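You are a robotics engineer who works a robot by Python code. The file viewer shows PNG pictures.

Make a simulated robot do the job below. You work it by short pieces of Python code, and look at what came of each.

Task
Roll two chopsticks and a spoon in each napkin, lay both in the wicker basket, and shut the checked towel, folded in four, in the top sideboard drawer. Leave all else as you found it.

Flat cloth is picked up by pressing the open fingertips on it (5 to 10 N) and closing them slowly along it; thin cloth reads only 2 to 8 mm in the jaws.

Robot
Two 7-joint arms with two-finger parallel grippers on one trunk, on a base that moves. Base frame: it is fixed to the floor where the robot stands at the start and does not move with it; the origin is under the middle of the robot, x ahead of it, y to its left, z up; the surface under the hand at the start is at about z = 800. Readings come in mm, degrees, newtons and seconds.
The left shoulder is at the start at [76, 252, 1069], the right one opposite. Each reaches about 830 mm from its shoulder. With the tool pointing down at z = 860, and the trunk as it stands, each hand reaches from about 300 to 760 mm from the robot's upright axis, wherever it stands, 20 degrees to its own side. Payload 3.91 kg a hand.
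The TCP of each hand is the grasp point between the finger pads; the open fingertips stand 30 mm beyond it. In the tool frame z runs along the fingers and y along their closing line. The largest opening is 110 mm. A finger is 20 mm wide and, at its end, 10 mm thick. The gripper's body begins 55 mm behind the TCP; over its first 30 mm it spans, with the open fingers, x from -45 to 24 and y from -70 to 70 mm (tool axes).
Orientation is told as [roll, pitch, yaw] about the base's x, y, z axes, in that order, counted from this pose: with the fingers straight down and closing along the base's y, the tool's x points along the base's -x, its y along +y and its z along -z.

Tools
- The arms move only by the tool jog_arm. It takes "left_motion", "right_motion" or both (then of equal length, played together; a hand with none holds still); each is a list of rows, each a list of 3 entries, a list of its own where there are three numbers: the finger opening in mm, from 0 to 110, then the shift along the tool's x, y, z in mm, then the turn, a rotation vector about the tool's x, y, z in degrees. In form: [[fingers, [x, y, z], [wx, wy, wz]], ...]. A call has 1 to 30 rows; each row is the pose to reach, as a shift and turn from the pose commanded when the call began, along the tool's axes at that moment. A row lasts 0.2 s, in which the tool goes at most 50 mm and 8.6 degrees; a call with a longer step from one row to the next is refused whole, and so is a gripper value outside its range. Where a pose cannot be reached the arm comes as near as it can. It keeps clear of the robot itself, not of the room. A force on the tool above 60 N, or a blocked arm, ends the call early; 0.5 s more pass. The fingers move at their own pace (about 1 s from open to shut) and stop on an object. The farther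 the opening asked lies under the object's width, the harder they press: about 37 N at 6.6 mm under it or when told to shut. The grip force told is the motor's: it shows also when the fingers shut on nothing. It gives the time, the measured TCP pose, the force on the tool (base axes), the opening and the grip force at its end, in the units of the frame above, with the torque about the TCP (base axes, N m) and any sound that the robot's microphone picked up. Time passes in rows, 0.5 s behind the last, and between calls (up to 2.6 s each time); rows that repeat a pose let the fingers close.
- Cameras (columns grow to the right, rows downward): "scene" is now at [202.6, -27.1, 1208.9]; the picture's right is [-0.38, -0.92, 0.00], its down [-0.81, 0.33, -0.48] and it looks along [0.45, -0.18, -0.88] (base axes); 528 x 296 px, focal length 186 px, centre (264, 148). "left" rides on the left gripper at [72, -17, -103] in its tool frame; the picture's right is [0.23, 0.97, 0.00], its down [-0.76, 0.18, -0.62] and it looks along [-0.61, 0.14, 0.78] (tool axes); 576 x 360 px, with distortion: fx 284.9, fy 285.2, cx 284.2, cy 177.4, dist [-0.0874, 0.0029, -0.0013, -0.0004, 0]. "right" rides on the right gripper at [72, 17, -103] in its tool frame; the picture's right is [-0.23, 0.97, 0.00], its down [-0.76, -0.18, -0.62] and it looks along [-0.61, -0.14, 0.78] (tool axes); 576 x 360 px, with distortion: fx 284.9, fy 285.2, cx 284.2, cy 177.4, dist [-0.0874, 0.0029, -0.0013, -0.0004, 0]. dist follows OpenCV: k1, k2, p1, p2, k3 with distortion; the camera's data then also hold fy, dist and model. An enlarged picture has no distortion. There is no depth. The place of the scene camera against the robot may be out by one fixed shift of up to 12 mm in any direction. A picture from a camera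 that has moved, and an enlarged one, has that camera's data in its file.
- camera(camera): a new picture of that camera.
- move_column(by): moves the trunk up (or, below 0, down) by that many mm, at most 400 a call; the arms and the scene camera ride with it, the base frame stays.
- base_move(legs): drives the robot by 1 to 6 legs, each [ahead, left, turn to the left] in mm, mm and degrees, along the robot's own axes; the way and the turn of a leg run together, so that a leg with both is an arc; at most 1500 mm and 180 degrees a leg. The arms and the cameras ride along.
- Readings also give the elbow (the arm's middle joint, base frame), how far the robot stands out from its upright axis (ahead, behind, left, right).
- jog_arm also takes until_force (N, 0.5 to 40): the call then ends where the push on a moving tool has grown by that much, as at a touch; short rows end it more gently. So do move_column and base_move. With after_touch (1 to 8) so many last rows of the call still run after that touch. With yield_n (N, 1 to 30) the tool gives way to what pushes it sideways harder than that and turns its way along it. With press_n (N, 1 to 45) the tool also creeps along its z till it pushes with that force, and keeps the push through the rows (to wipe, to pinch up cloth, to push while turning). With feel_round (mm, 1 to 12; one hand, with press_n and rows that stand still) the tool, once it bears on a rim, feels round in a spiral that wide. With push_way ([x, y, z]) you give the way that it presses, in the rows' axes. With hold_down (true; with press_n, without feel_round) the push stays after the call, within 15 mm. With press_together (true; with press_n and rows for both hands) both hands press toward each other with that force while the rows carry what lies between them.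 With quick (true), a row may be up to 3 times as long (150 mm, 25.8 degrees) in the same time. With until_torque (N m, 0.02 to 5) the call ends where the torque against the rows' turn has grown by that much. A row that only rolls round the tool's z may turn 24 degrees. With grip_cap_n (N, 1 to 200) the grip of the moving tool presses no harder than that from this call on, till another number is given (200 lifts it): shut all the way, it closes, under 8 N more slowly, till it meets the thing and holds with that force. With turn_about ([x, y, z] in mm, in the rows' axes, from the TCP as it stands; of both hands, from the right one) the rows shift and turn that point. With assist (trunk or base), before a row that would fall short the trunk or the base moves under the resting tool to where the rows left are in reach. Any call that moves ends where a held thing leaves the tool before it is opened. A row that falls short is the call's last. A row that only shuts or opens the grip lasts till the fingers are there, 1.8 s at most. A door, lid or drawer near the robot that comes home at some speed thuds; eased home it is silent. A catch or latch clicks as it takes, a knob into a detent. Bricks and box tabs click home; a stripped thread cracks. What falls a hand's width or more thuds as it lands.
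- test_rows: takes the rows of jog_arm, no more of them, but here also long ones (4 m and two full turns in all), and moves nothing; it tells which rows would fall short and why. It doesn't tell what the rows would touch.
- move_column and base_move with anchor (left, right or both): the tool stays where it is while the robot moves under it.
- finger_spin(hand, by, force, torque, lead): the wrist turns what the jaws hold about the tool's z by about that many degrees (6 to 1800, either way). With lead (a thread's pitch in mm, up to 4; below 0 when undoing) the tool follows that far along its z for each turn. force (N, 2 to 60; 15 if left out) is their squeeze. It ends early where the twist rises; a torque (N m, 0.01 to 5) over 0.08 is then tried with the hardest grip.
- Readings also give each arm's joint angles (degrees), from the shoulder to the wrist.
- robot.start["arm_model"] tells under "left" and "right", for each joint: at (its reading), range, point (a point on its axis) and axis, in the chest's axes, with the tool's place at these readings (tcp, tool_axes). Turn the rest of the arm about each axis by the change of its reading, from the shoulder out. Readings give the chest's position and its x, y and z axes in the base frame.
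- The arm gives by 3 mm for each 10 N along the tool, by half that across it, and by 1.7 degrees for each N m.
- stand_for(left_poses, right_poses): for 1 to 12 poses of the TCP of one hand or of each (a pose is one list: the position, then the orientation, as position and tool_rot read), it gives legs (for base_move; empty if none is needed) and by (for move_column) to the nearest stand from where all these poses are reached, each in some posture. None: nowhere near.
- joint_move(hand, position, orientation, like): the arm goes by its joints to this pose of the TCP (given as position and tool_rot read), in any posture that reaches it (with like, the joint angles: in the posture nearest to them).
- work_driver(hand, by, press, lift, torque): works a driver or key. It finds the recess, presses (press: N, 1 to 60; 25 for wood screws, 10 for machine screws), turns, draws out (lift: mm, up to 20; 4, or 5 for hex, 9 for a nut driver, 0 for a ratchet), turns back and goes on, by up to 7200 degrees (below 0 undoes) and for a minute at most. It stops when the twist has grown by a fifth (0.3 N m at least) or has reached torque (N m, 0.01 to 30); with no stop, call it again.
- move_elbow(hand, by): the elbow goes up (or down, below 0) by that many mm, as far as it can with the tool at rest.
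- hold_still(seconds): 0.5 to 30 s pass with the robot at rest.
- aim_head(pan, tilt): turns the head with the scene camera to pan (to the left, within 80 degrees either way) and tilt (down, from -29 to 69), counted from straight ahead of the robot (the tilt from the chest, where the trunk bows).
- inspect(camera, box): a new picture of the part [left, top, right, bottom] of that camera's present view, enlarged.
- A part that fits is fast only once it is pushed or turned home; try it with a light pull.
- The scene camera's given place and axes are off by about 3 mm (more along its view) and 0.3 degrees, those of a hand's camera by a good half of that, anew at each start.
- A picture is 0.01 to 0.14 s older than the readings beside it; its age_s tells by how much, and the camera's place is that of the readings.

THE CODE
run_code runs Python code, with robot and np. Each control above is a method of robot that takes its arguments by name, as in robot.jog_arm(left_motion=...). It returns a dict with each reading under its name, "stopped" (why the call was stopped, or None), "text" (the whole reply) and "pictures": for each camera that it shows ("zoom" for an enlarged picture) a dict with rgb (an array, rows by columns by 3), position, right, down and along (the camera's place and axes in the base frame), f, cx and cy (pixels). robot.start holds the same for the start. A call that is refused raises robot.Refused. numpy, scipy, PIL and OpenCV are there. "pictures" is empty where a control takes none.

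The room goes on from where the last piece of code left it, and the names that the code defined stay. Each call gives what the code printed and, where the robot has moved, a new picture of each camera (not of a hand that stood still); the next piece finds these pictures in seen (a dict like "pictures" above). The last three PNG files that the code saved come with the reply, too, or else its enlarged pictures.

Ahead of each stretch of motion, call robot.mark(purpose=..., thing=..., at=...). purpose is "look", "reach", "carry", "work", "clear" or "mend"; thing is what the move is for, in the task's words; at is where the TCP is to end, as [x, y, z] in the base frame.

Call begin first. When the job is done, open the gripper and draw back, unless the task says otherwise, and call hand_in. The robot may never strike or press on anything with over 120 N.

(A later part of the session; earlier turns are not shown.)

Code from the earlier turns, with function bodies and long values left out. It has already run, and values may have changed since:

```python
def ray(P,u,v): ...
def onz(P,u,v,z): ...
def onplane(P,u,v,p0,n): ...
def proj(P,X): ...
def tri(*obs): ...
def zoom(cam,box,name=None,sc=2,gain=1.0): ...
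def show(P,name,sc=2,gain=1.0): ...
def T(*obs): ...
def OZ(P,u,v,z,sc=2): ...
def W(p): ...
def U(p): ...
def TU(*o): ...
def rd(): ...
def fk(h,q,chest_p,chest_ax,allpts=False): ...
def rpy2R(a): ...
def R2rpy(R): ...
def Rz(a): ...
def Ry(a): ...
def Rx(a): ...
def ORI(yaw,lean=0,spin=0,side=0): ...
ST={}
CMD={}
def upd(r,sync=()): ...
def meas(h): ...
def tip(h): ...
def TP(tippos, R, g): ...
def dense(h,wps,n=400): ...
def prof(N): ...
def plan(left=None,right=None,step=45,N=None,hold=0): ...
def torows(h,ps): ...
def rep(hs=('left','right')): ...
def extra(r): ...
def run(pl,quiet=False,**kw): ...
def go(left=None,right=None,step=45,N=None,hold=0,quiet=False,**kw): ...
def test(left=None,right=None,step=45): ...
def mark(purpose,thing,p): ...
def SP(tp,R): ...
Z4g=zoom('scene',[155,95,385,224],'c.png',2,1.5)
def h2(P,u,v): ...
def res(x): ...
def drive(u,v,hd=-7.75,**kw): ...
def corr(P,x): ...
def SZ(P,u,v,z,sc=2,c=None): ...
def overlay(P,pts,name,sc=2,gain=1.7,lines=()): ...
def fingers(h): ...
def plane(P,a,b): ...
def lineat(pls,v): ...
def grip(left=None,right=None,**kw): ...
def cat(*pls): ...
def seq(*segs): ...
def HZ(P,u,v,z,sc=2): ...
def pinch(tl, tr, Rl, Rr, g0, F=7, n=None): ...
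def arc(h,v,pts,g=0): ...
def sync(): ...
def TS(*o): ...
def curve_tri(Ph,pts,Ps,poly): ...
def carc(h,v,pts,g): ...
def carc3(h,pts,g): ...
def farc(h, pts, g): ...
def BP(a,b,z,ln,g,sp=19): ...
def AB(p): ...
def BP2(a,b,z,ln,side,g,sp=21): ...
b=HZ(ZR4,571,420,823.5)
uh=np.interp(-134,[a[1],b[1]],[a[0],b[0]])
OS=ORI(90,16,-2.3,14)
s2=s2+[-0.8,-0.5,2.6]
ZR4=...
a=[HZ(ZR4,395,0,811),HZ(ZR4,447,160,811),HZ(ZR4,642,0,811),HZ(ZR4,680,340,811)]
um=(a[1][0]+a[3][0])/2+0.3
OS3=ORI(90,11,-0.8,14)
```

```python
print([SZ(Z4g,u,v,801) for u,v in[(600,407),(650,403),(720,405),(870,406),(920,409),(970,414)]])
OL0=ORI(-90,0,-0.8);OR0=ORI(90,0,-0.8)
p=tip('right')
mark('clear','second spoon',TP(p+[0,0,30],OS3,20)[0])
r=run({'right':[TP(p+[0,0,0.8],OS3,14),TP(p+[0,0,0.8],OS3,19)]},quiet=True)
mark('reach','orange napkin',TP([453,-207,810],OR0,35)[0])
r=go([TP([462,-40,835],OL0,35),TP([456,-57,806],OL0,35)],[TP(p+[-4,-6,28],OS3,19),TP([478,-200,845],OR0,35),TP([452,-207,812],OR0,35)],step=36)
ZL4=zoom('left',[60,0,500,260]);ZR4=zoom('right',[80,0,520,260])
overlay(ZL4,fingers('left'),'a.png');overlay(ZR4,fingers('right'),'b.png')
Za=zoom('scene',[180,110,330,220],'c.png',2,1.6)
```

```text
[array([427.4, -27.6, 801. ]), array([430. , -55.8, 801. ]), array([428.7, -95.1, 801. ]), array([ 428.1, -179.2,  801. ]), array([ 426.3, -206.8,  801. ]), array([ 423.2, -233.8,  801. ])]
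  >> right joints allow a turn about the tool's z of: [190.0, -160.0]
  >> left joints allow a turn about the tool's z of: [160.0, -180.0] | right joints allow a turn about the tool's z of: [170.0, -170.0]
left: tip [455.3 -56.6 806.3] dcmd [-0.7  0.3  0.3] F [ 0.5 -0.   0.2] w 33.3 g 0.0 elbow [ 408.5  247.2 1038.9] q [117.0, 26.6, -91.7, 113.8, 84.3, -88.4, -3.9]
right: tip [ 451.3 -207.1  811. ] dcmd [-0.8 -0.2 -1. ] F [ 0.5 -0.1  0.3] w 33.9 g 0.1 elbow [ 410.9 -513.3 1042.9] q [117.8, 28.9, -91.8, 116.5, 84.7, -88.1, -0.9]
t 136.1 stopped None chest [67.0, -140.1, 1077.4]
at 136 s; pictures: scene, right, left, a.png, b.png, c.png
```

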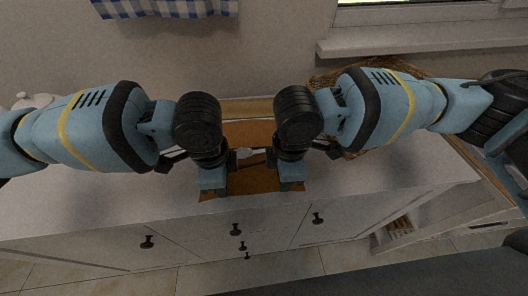

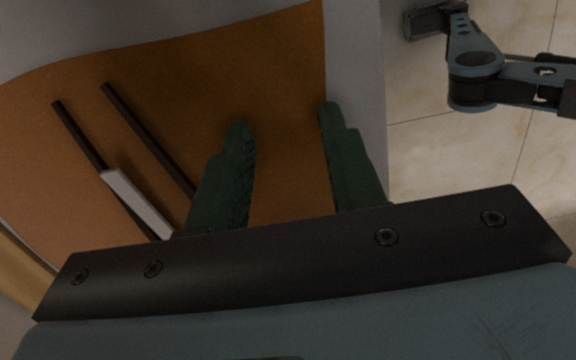

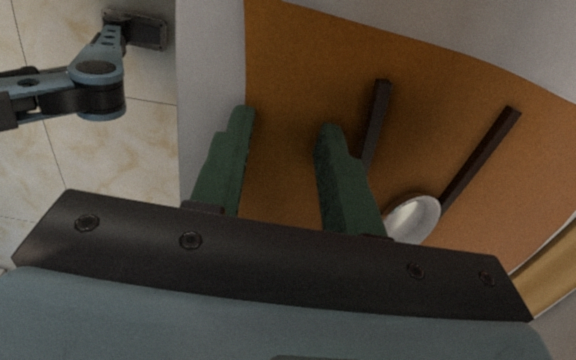

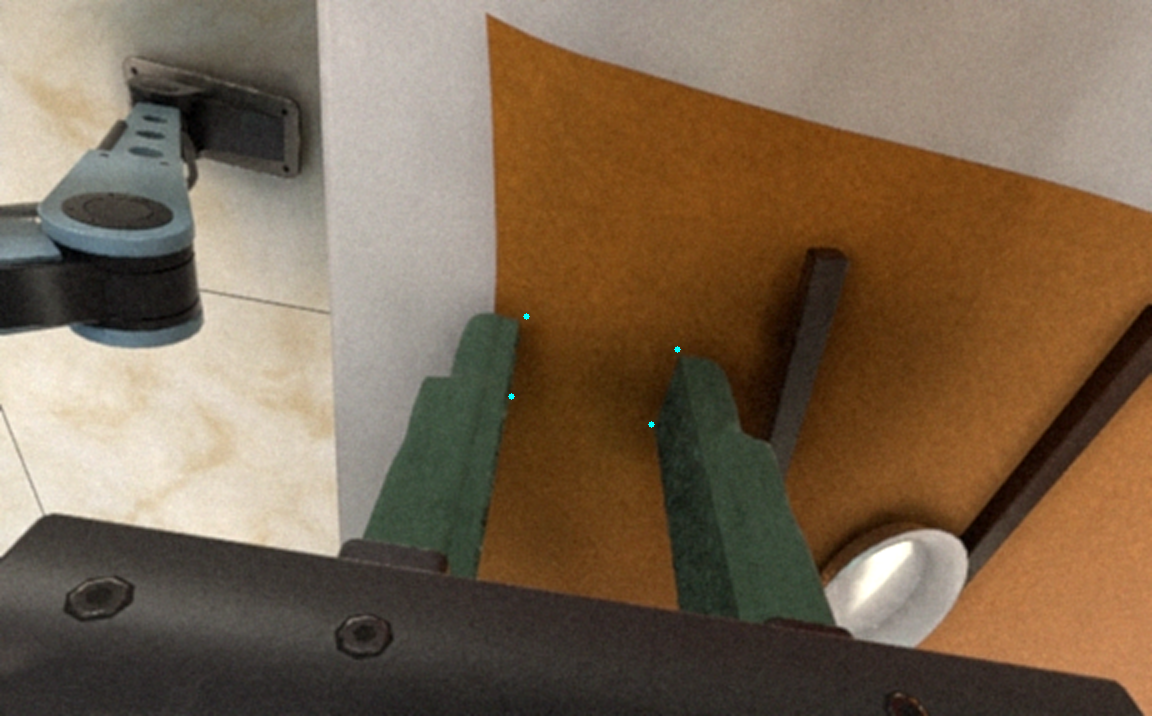

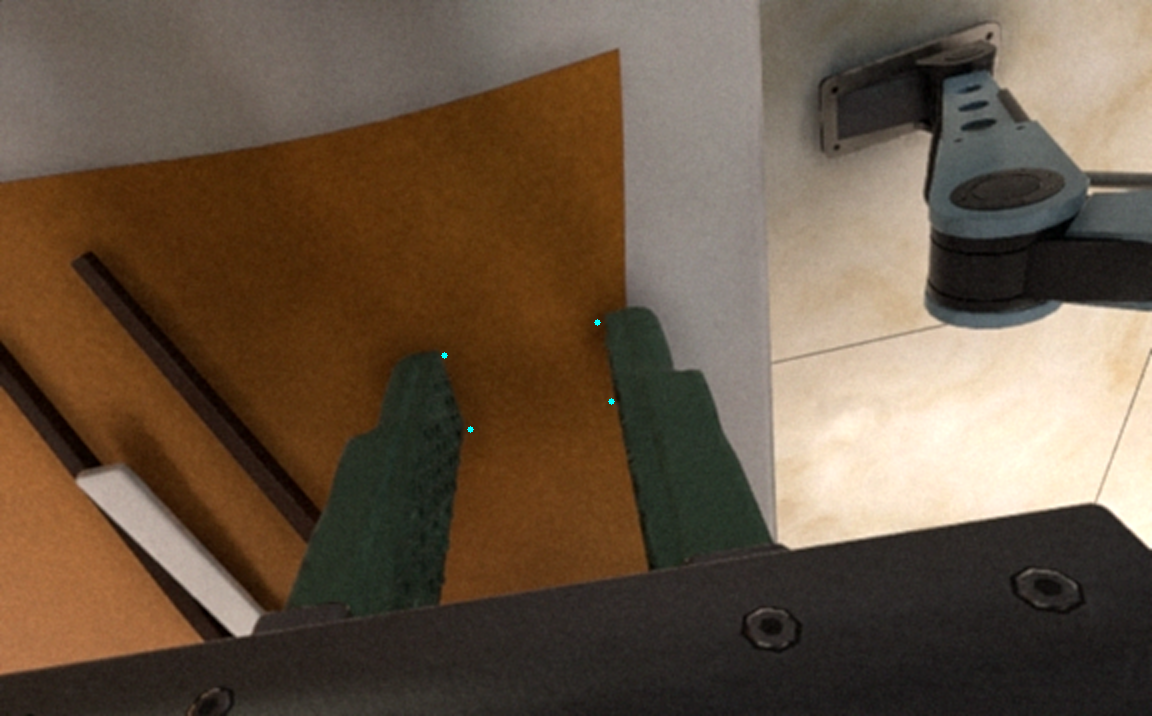

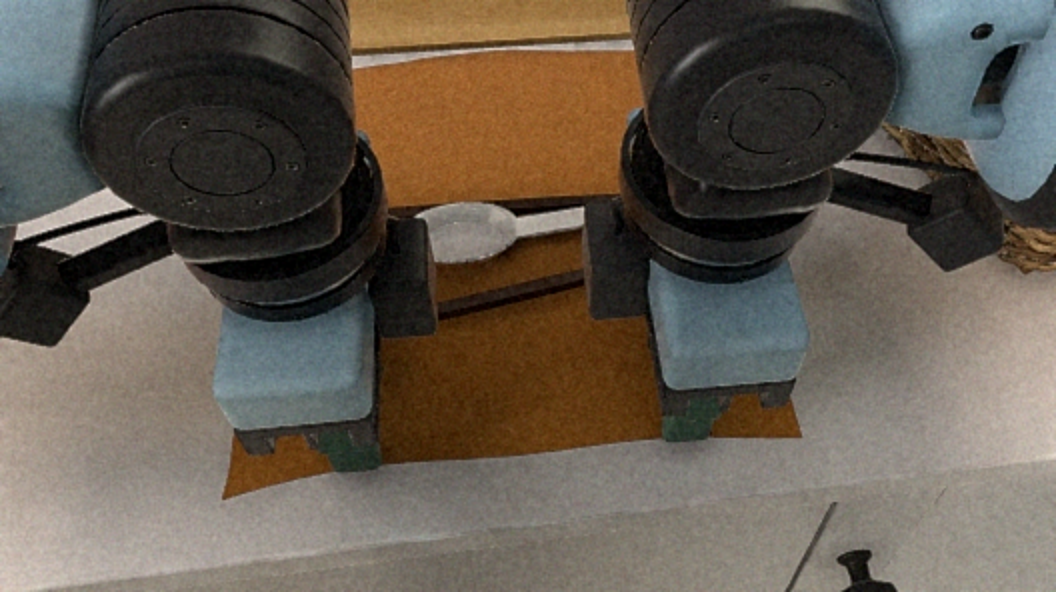

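```python
print('near chop',HZ(ZL4,830,255,808),HZ(ZL4,790,440,808),HZ(ZR4,84,260,810),HZ(ZR4,310,525,811),'hem',HZ(ZL4,496,312,801),HZ(ZR4,627,305,806))
mark('mend','fourth chopstick',TP([497,-57,804],OL0,35)[0])
r=run(seq(dict(left=[TP([470,-56,804],OL0,34),TP([496,-56,804],OL0,34)],N=5),dict(left=[TP([480,-56,807],OL0,34),TP([457,-57,805],OL0,35)],N=2)))
ZL4=zoom('left',[60,0,560,260]);ZR4=zoom('right',[20,0,520,260])
overlay(ZL4,fingers('left'),'a.png');overlay(ZR4,fingers('right'),'b.png')
Za=zoom('scene',[180,110,330,220],'c.png',2,1.6)
```

```text
near chop [495.2 -20.3 808. ] [504.8 -63.2 808. ] [ 532.1 -254.6  810. ] [ 518.7 -178.3  811. ] hem [432.3 -49.4 801. ] [ 427.1 -216.9  806. ]
  >> left joints allow a turn about the tool's z of: [160.0, -180.0]
left: tip [456.3 -56.5 804.7] dcmd [-0.8  0.4 -0.3] F [ 0.4 -0.2 -0.1] w 33.3 g 0.0 elbow [ 408.5  247.2 1038.9] q [116.5, 26.6, -91.9, 113.6, 83.7, -88.2, -4.2]
t 137.9 stopped None chest [66.7, -140.2, 1079.2]
at 138 s; pictures: scene, a.png, b.png, c.png
```

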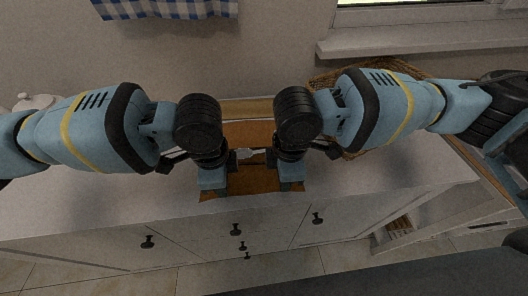

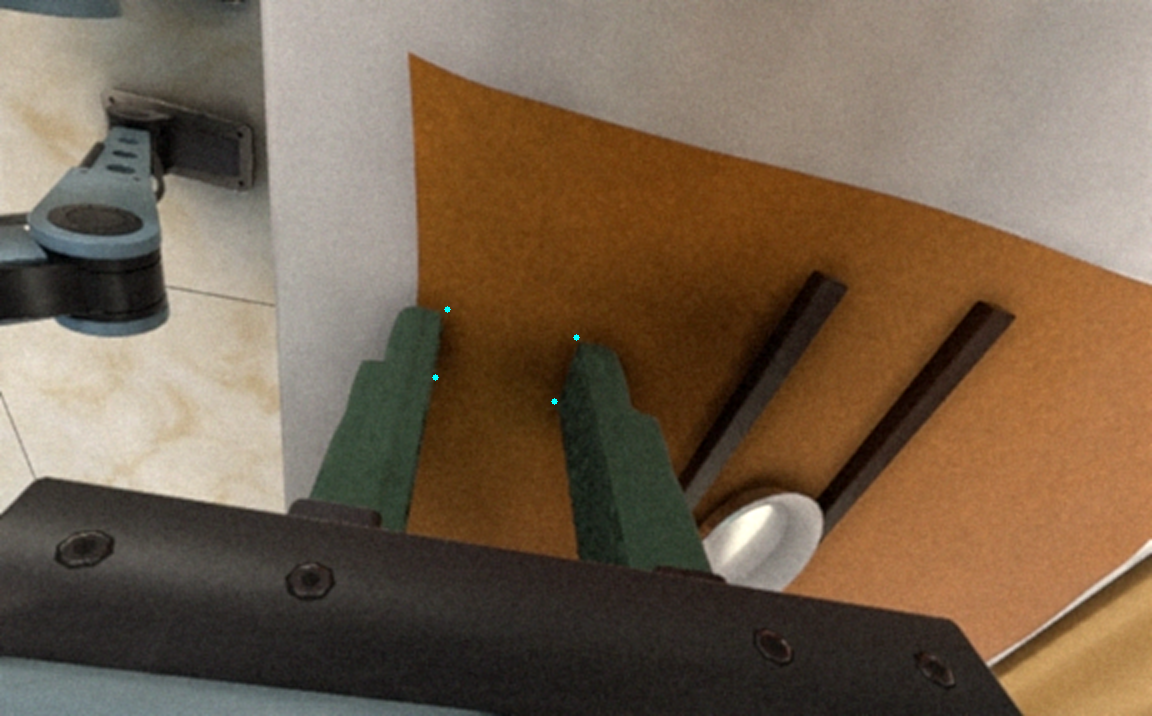

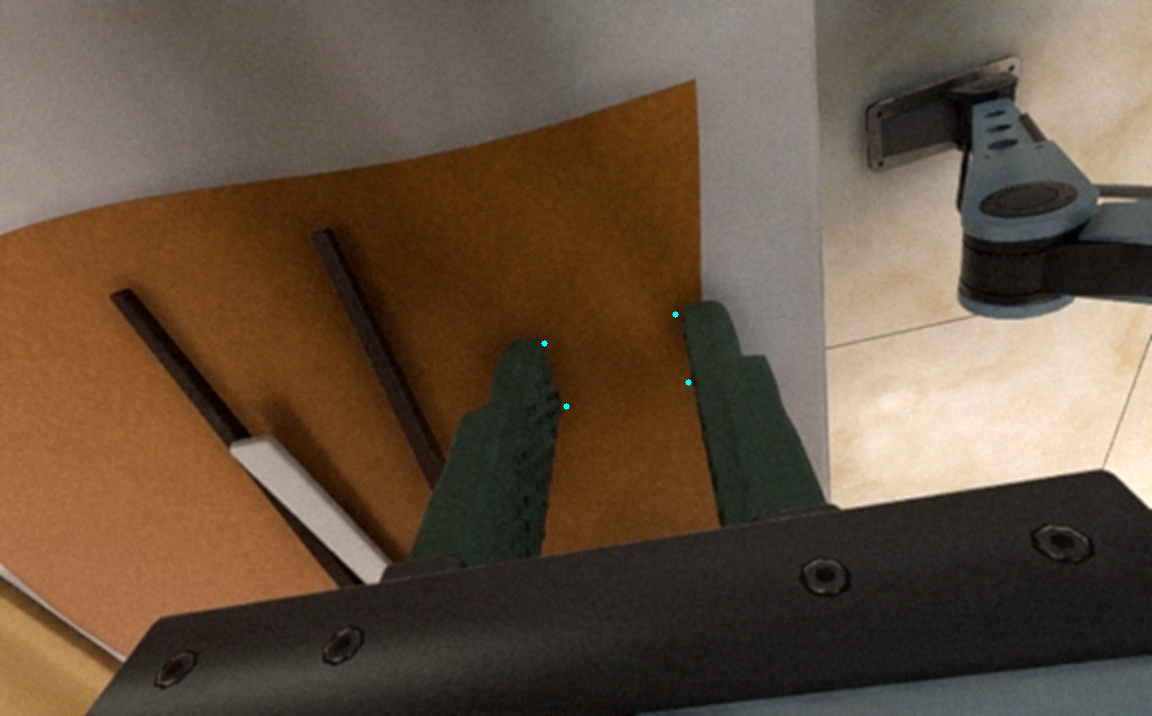

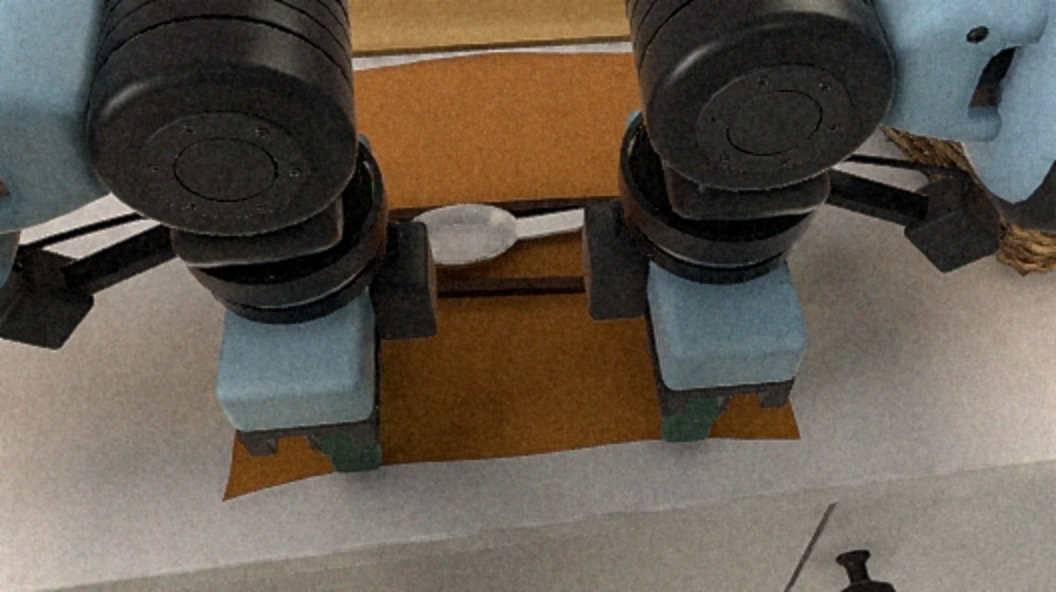

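```python
print('near chop',HZ(ZL4,830,280,808),HZ(ZR4,322,233,810),'far',HZ(ZL4,998,309,808),HZ(ZR4,121,293,810))
mark('work','orange napkin',TP([453,-207,806],OR0,0)[0])
r=pinch([458,-57,802.5],[453.5,-207,807.5],OL0,OR0,35)
ZL4=zoom('left',[60,0,560,260],'a.png',2,2.0);ZR4=zoom('right',[20,0,520,260],'b.png',2,2.0)
```

```text
near chop [526.  -18.6 808. ] [ 509.1 -255.5  810. ] far [569.8 -16.5 808. ] [ 564.5 -254.6  810. ]
  >> left joints allow a turn about the tool's z of: [160.0, -180.0] | right joints allow a turn about the tool's z of: [170.0, -170.0]
left: tip [457.7 -57.3 800.9] dcmd [0. 0. 0.] F [ 0.4 -0.5  7.9] w 1.7 g 37.0 elbow [ 407.3  247.3 1035.9] q [115.9, 26.6, -92.0, 113.2, 83.1, -87.7, -4.5]
right: tip [ 453.6 -207.   805.6] dcmd [0. 0. 0.] F [ 0.5 -0.2  7. ] w 1.7 g 36.9 elbow [ 410.7 -511.3 1040.9] q [116.9, 28.6, -92.4, 115.6, 83.6, -87.7, -1.2]
t 142.1 stopped None chest [65.9, -139.9, 1079.5]
at 142 s; pictures: scene, right, left, a.png, b.png
```

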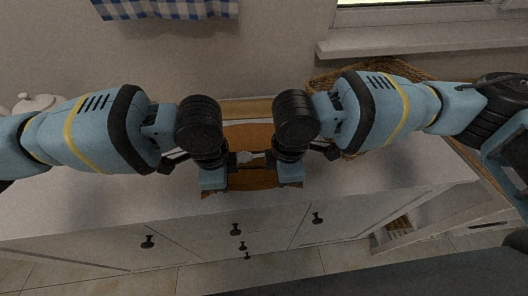

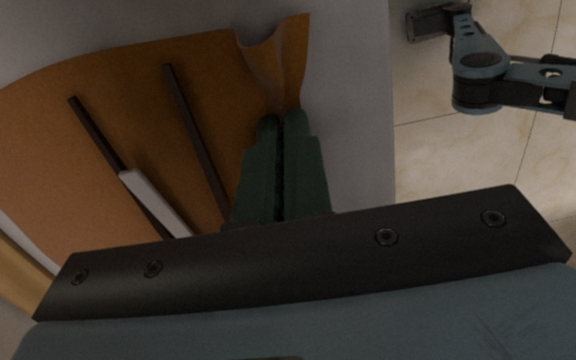

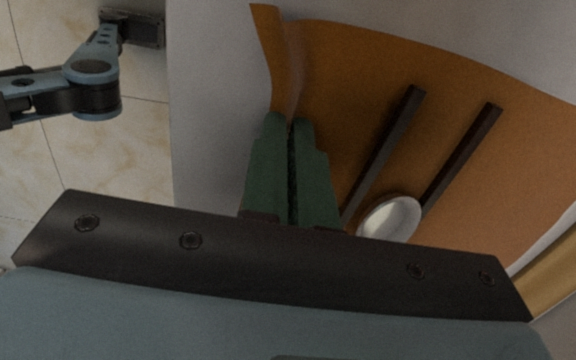

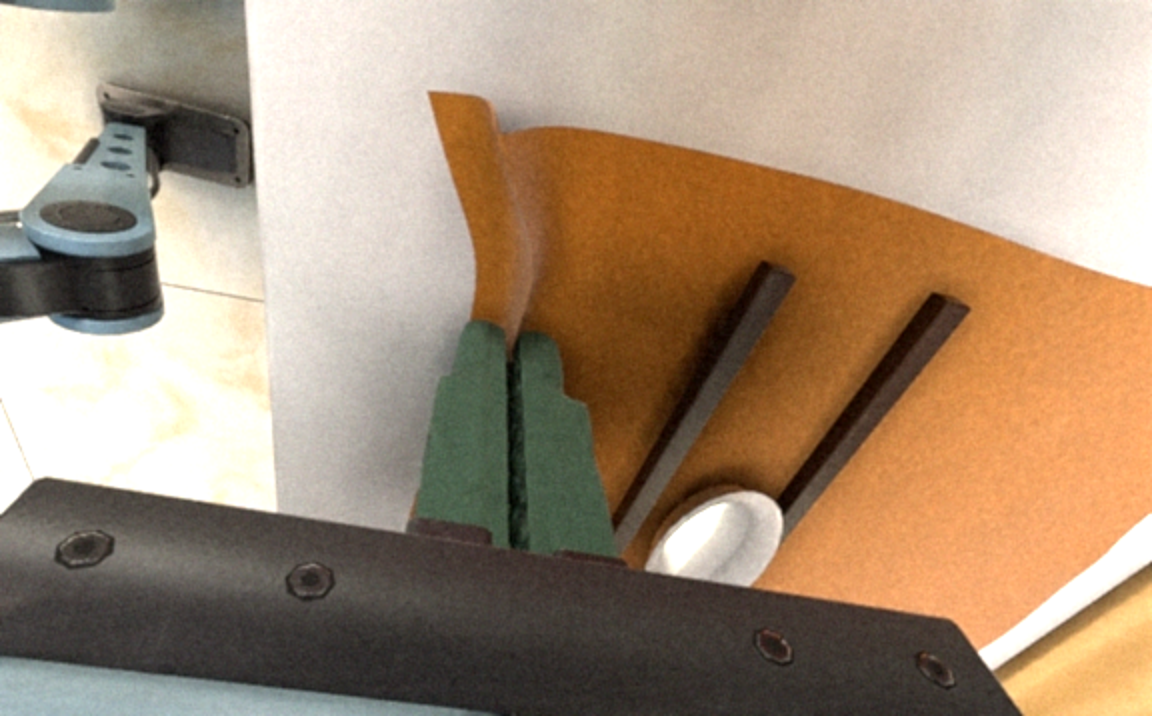

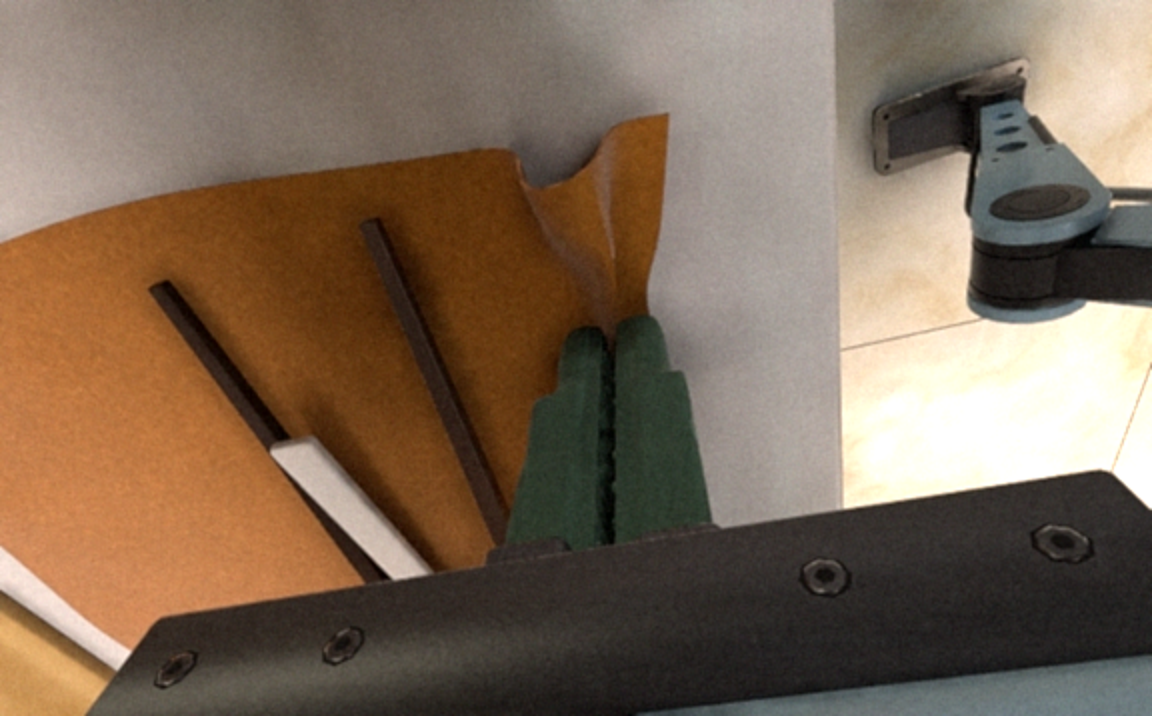

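```python
print('near chop',HZ(ZL4,780,270,808),HZ(ZR4,371,222,810),'far',HZ(ZL4,952,300,808),HZ(ZR4,160,286,810),'handle',HZ(ZR4,293,440,828))
def arc(h,v,pts,g=0):
    y=-90 if h=='left' else 90
    return [TP([u,v,z],ORI(y,ln,-0.8),g) for u,z,ln in pts]
for h in('left','right'): CMD[h][0]=CMD[h][0]-[0,0,3.0]
wl=arc('left',-57.5,[(465,828,-4),(488,846,-12),(518,850,-20),(548,838,-27),(566,823,-27),(574,809,-22)])
wr=arc('right',-206.5,[(461,831,-4),(484,849,-12),(516,854,-20),(548,845,-27),(566,830,-27),(574,814,-22)])
r=test(wl,wr,step=22)
if 'short' not in r['text']:
    mark('work','orange napkin',wr[-1][0]);r=go(wl,wr,step=22)
    ZL4=zoom('left',[60,0,500,260],'a.png',2,2.0);ZR4=zoom('right',[80,0,520,260],'b.png',2,2.0)
    Za=zoom('scene',[198,122,304,174],'c.png',2,1.8)
```

```text
near chop [512.6 -18.8 808. ] [ 496.6 -255.8  810. ] far [555.3 -16.8 808. ] [ 551.7 -254.6  810. ] handle [ 531.9 -217.7  828. ]
11 rows: every row is in reach
  >> left joints allow a turn about the tool's z of: [130.0, -220.0] | right joints allow a turn about the tool's z of: [230.0, -130.0]
left: tip [573.9 -58.  810.1] dcmd [-0.  -0.6  1.1] F [-0.8 -0.7  0.8] w 1.7 g 37.0 elbow [ 430.7  149.3 1034. ] q [115.9, 9.3, -89.1, 58.1, 101.4, -101.7, -41.2]
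right: tip [ 573.6 -206.4  814.2] dcmd [-0.2 -0.   0.2] F [0.6 0.4 0.5] w 1.7 g 36.8 elbow [ 434.8 -421.4 1035.9] q [116.4, 12.5, -89.4, 61.1, 103.0, -101.0, -38.8]
t 144.6 stopped None chest [66.4, -140.2, 1078.3]
at 145 s; pictures: scene, right, left, a.png, b.png, c.png
```

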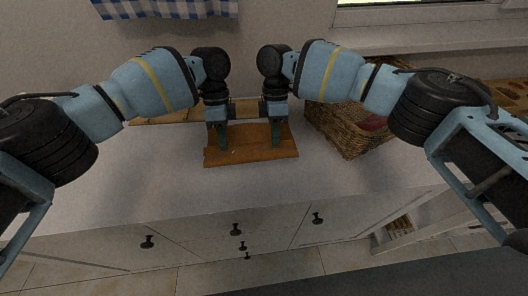

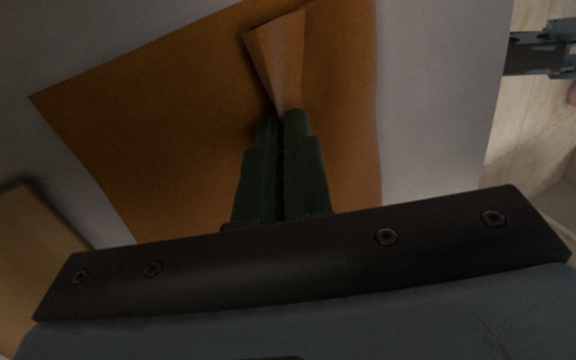

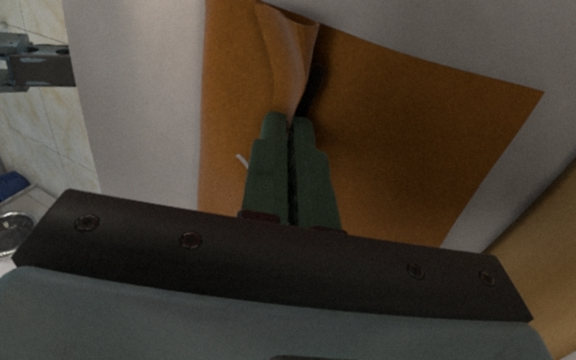

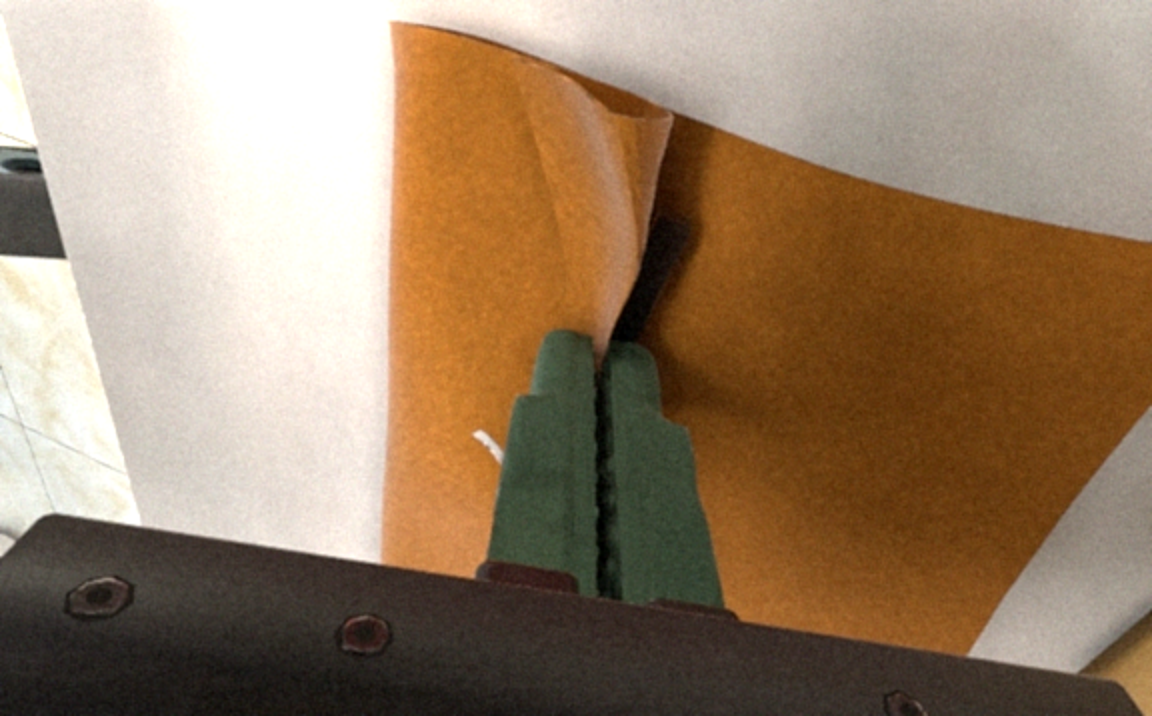

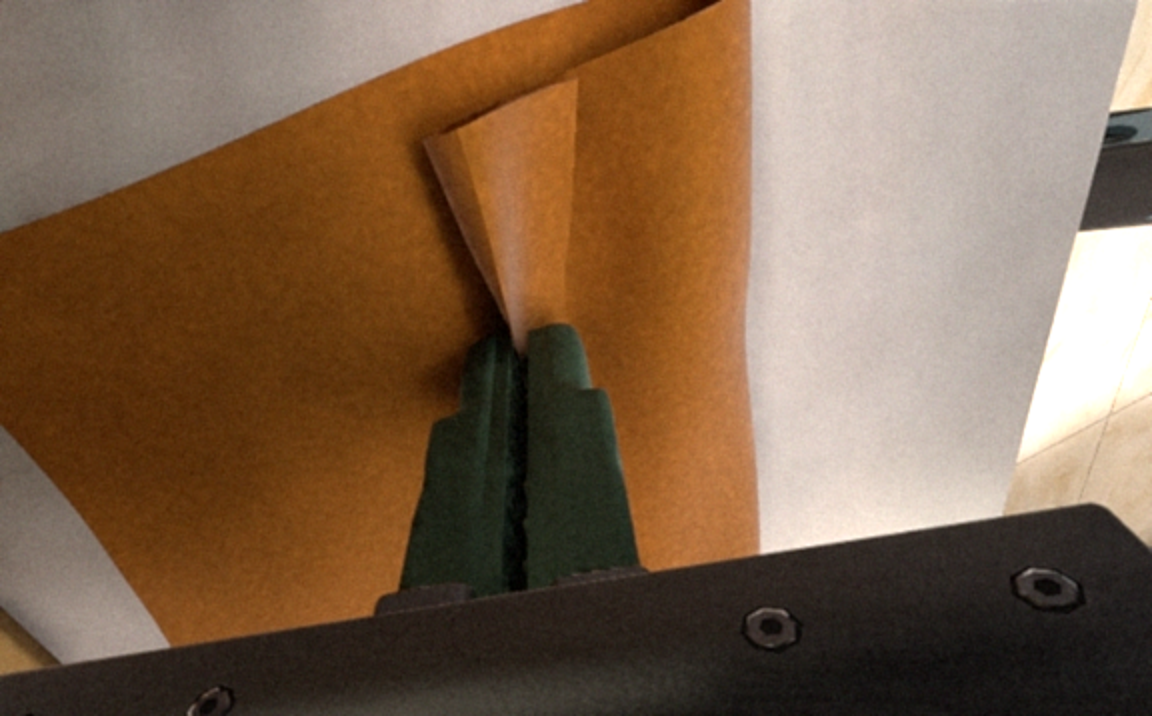

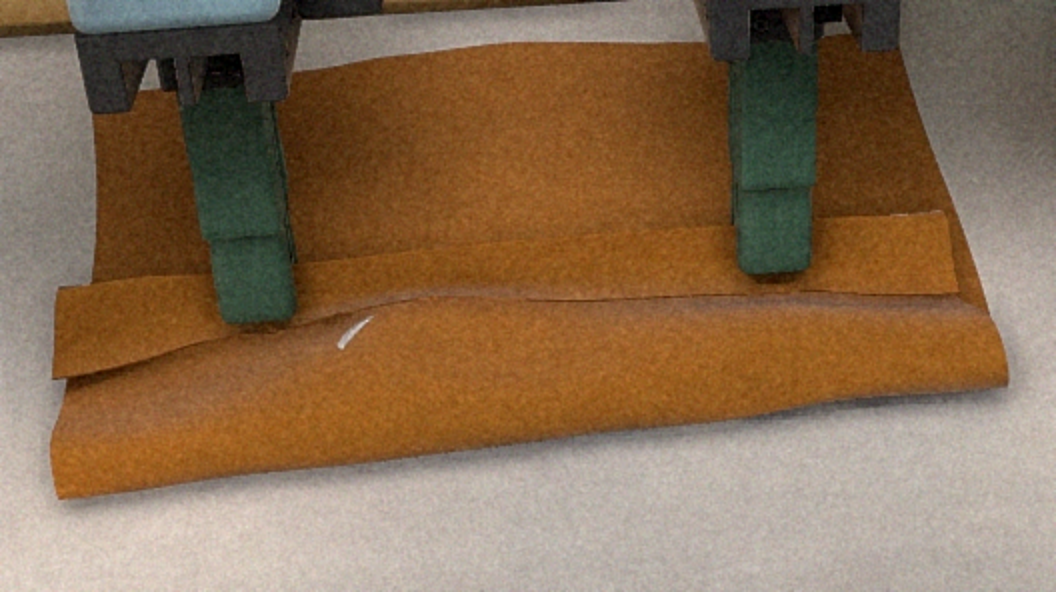

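```python
print('butt',HZ(ZL4,675,222,808),'fold',[SZ(Za,u,v,805) for u,v in[(60,497),(400,452),(800,403),(1007,386)]])
sync()
def carc3(h,pts,g):
    y=-90 if h=='left' else 90
    return [TP([u+g/2*np.cos(np.radians(ln)),v,z+g/2*np.sin(np.radians(ln))],ORI(y,ln,-0.8),g) for u,v,z,ln in pts]
wl2=arc('left',-58,[(575,815,-20)],14)+carc3('left',[(558,-60,838,-5),(542,-62,838,12)],38)
wr2=arc('right',-206.5,[(575,819,-20)],14)+carc3('right',[(558,-206,843,-5),(542,-206,844,12)],38)
mark('clear','orange napkin',wr2[-1][0])
r=run(seq(('g',{'left':12,'right':12}),dict(left=wl2,right=wr2,step=38)))
ZL4=zoom('left',[60,0,500,260],'a.png',2,2.0);ZR4=zoom('right',[80,0,520,260],'b.png',2,2.0)
Zb=zoom('scene',[198,122,304,174],'c.png',2,1.8)
```

```text
butt [581.8 -21.8 808. ] fold [array([516.9,  -2.1, 805. ]), array([519.9, -93.6, 805. ]), array([ 522.3, -205.3,  805. ]), array([ 520.7, -264.4,  805. ])]
  >> left joints allow a turn about the tool's z of: [160.0, -200.0] | right joints allow a turn about the tool's z of: [190.0, -160.0]
left: tip [560.2 -61.5 840.8] dcmd [-0.3  0.3 -1.1] F [ 0.3 -0.3  1.2] w 37.8 g 0.1 elbow [ 415.9  230.  1068.1] q [122.0, 23.4, -92.3, 100.7, 78.1, -85.3, -13.5]
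right: tip [ 560.5 -206.   848. ] dcmd [ 0.1 -0.2  0.1] F [ 0.6 -0.   0. ] w 38.4 g 0.0 elbow [ 416.8 -498.2 1074. ] q [123.0, 26.2, -92.3, 102.5, 79.3, -85.3, -11.6]
t 147.2 stopped None chest [66.7, -140.2, 1079.3]
at 147 s; pictures: scene, right, left, a.png, b.png, c.png
```

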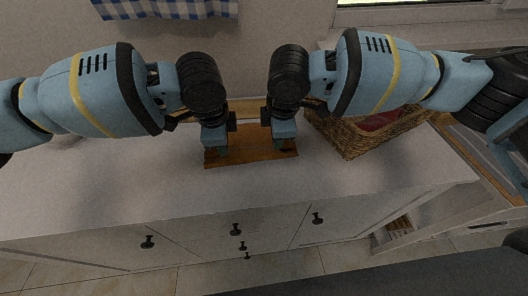

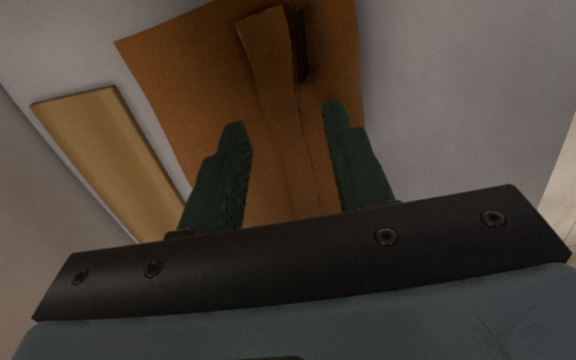

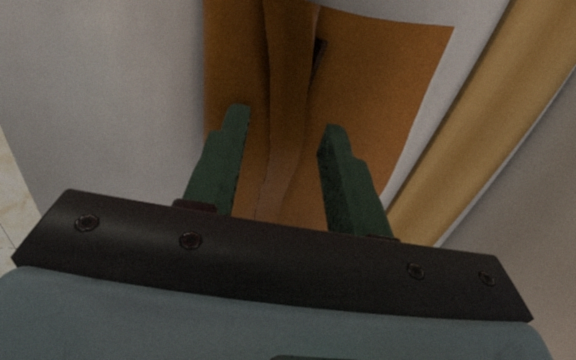

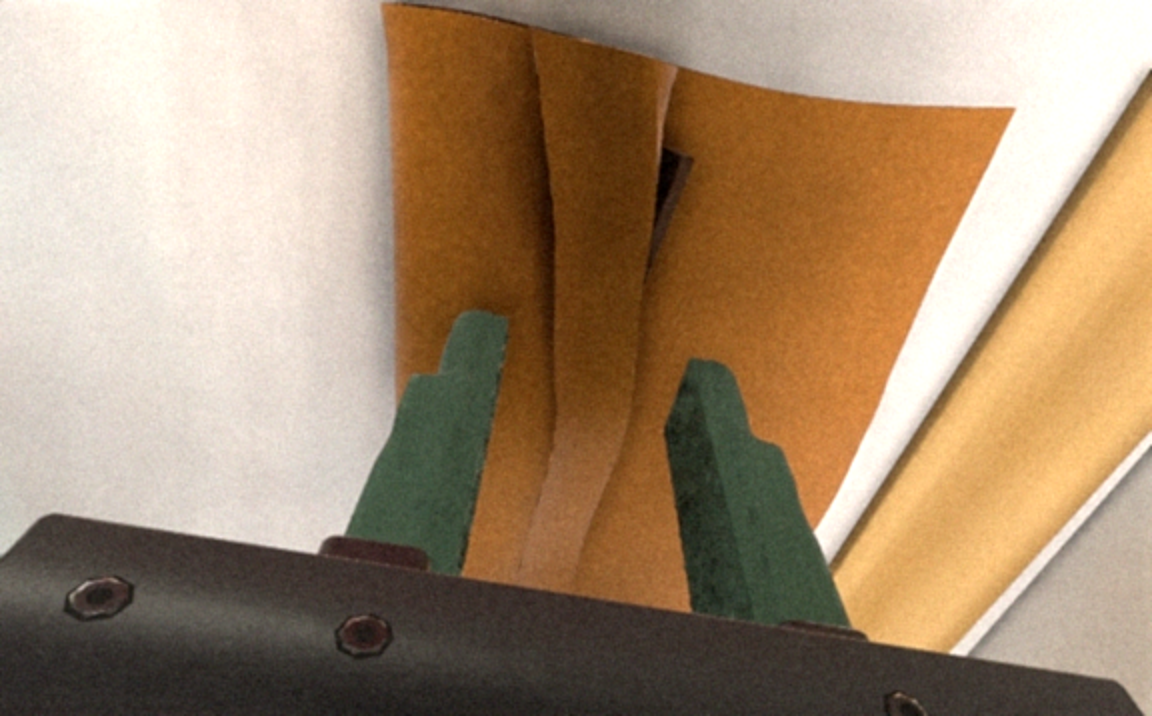

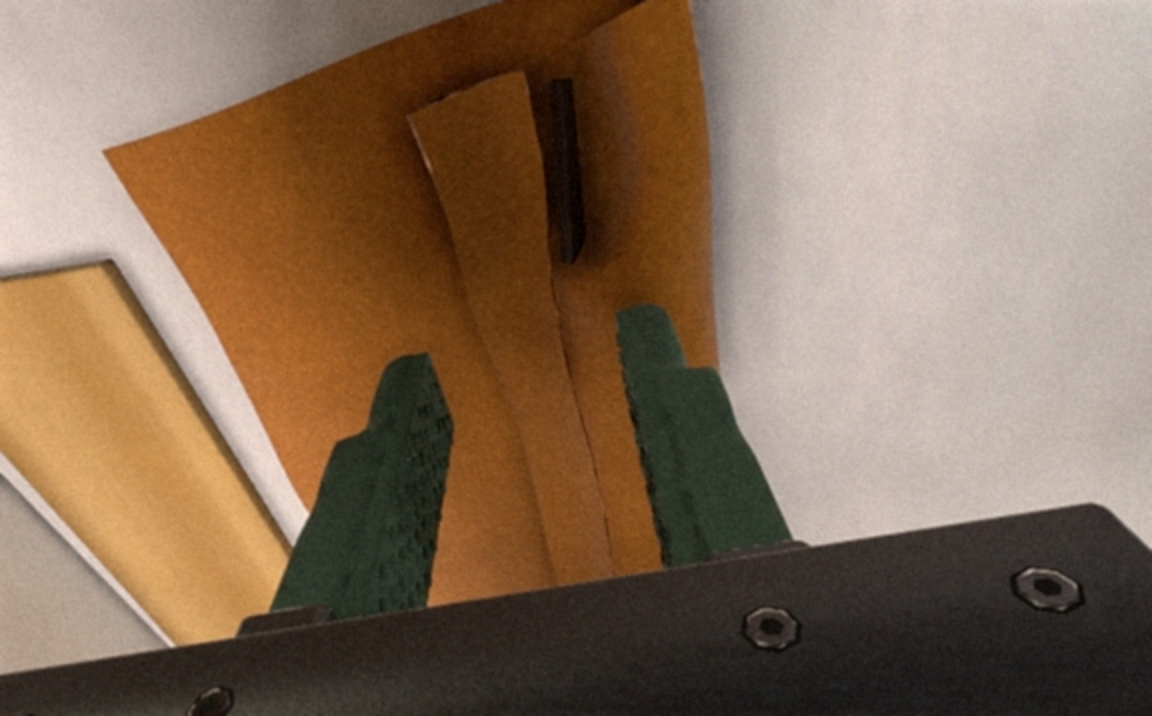

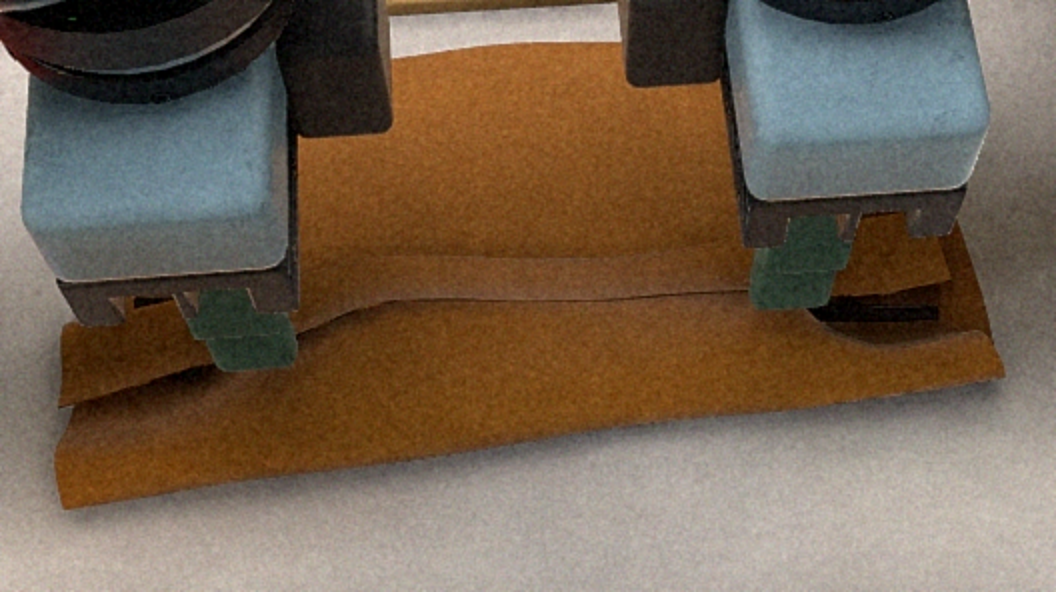

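```python
Zd=zoom('right',[220,0,380,110],'a.png',2,2.6);Zc=zoom('left',[190,0,360,120],'b.png',2,2.6)
Ze=zoom('scene',[265,138,305,168],'c.png',2,2.6)
print('tip',TS((ZR4,562,79),(Zb,937,313)),'emerge',TS((ZR4,567,262),(Zb,815,314)))
edge=[(58,407),(130,385),(215,363),(300,333),(380,303),(450,298),(550,301),(650,297),(750,291),(830,294),(900,291),(948,281)]
for o in curve_tri(ZL4,[(530,27),(543,120),(553,220),(554,330),(555,420),(535,510),(520,575)],Zb,edge):print('L',o)
for o in curve_tri(ZR4,[(524,72),(543,160),(553,280),(572,380),(597,480),(611,570)],Zb,edge):print('R',o)
print('apexL',[HZ(ZL4,u,v,808) for u,v in[(678,68),(655,200),(637,330),(615,460)]],'butt',HZ(ZL4,682,153,808))
print('apexR',[HZ(ZR4,u,v,812) for u,v in[(407,117),(450,230),(490,360),(535,490)]])
```

```text
tip (array([ 551.2, -253.4,  799.9]), [1.8, 1.8]) emerge (array([ 555.9, -214.9,  803. ]), [1.5, 1.5])
L (array([540.4,  -2.9, 814.6]), 0.1)
L (array([546. , -18.6, 812.7]), 0.1)
L (array([552.6, -39.6, 809.7]), 0.1)
L (array([556.5, -64.9, 814.5]), 0.1)
L (array([560.4, -88.9, 819.7]), 0.0)
L (array([ 561.4, -125.4,  815.6]), 0.1)
L (array([ 563.5, -163.6,  807.4]), 0.0)
R (array([ 558.1, -257.4,  805.9]), 1.7)
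R (array([ 556.6, -240.5,  807. ]), 0.0)
R (array([ 561.5, -210.3,  805. ]), 0.1)
R (array([ 561.4, -181.7,  809.1]), 0.1)
R (array([ 559.9, -147.3,  813.8]), 0.0)
R (array([ 561.2, -110.9,  818.7]), 0.1)
apexL [array([574. ,  -4.7, 808. ]), array([576.6, -31.8, 808. ]), array([581.1, -65.7, 808. ]), array([ 585.8, -110.3,  808. ])] butt [580.  -20.8 808. ]
apexR [array([ 584.4, -256.7,  812. ]), array([ 582.7, -230.3,  812. ]), array([ 582.9, -192.8,  812. ]), array([ 581.6, -143.4,  812. ])]
at 147 s; pictures: a.png, b.png, c.png
```

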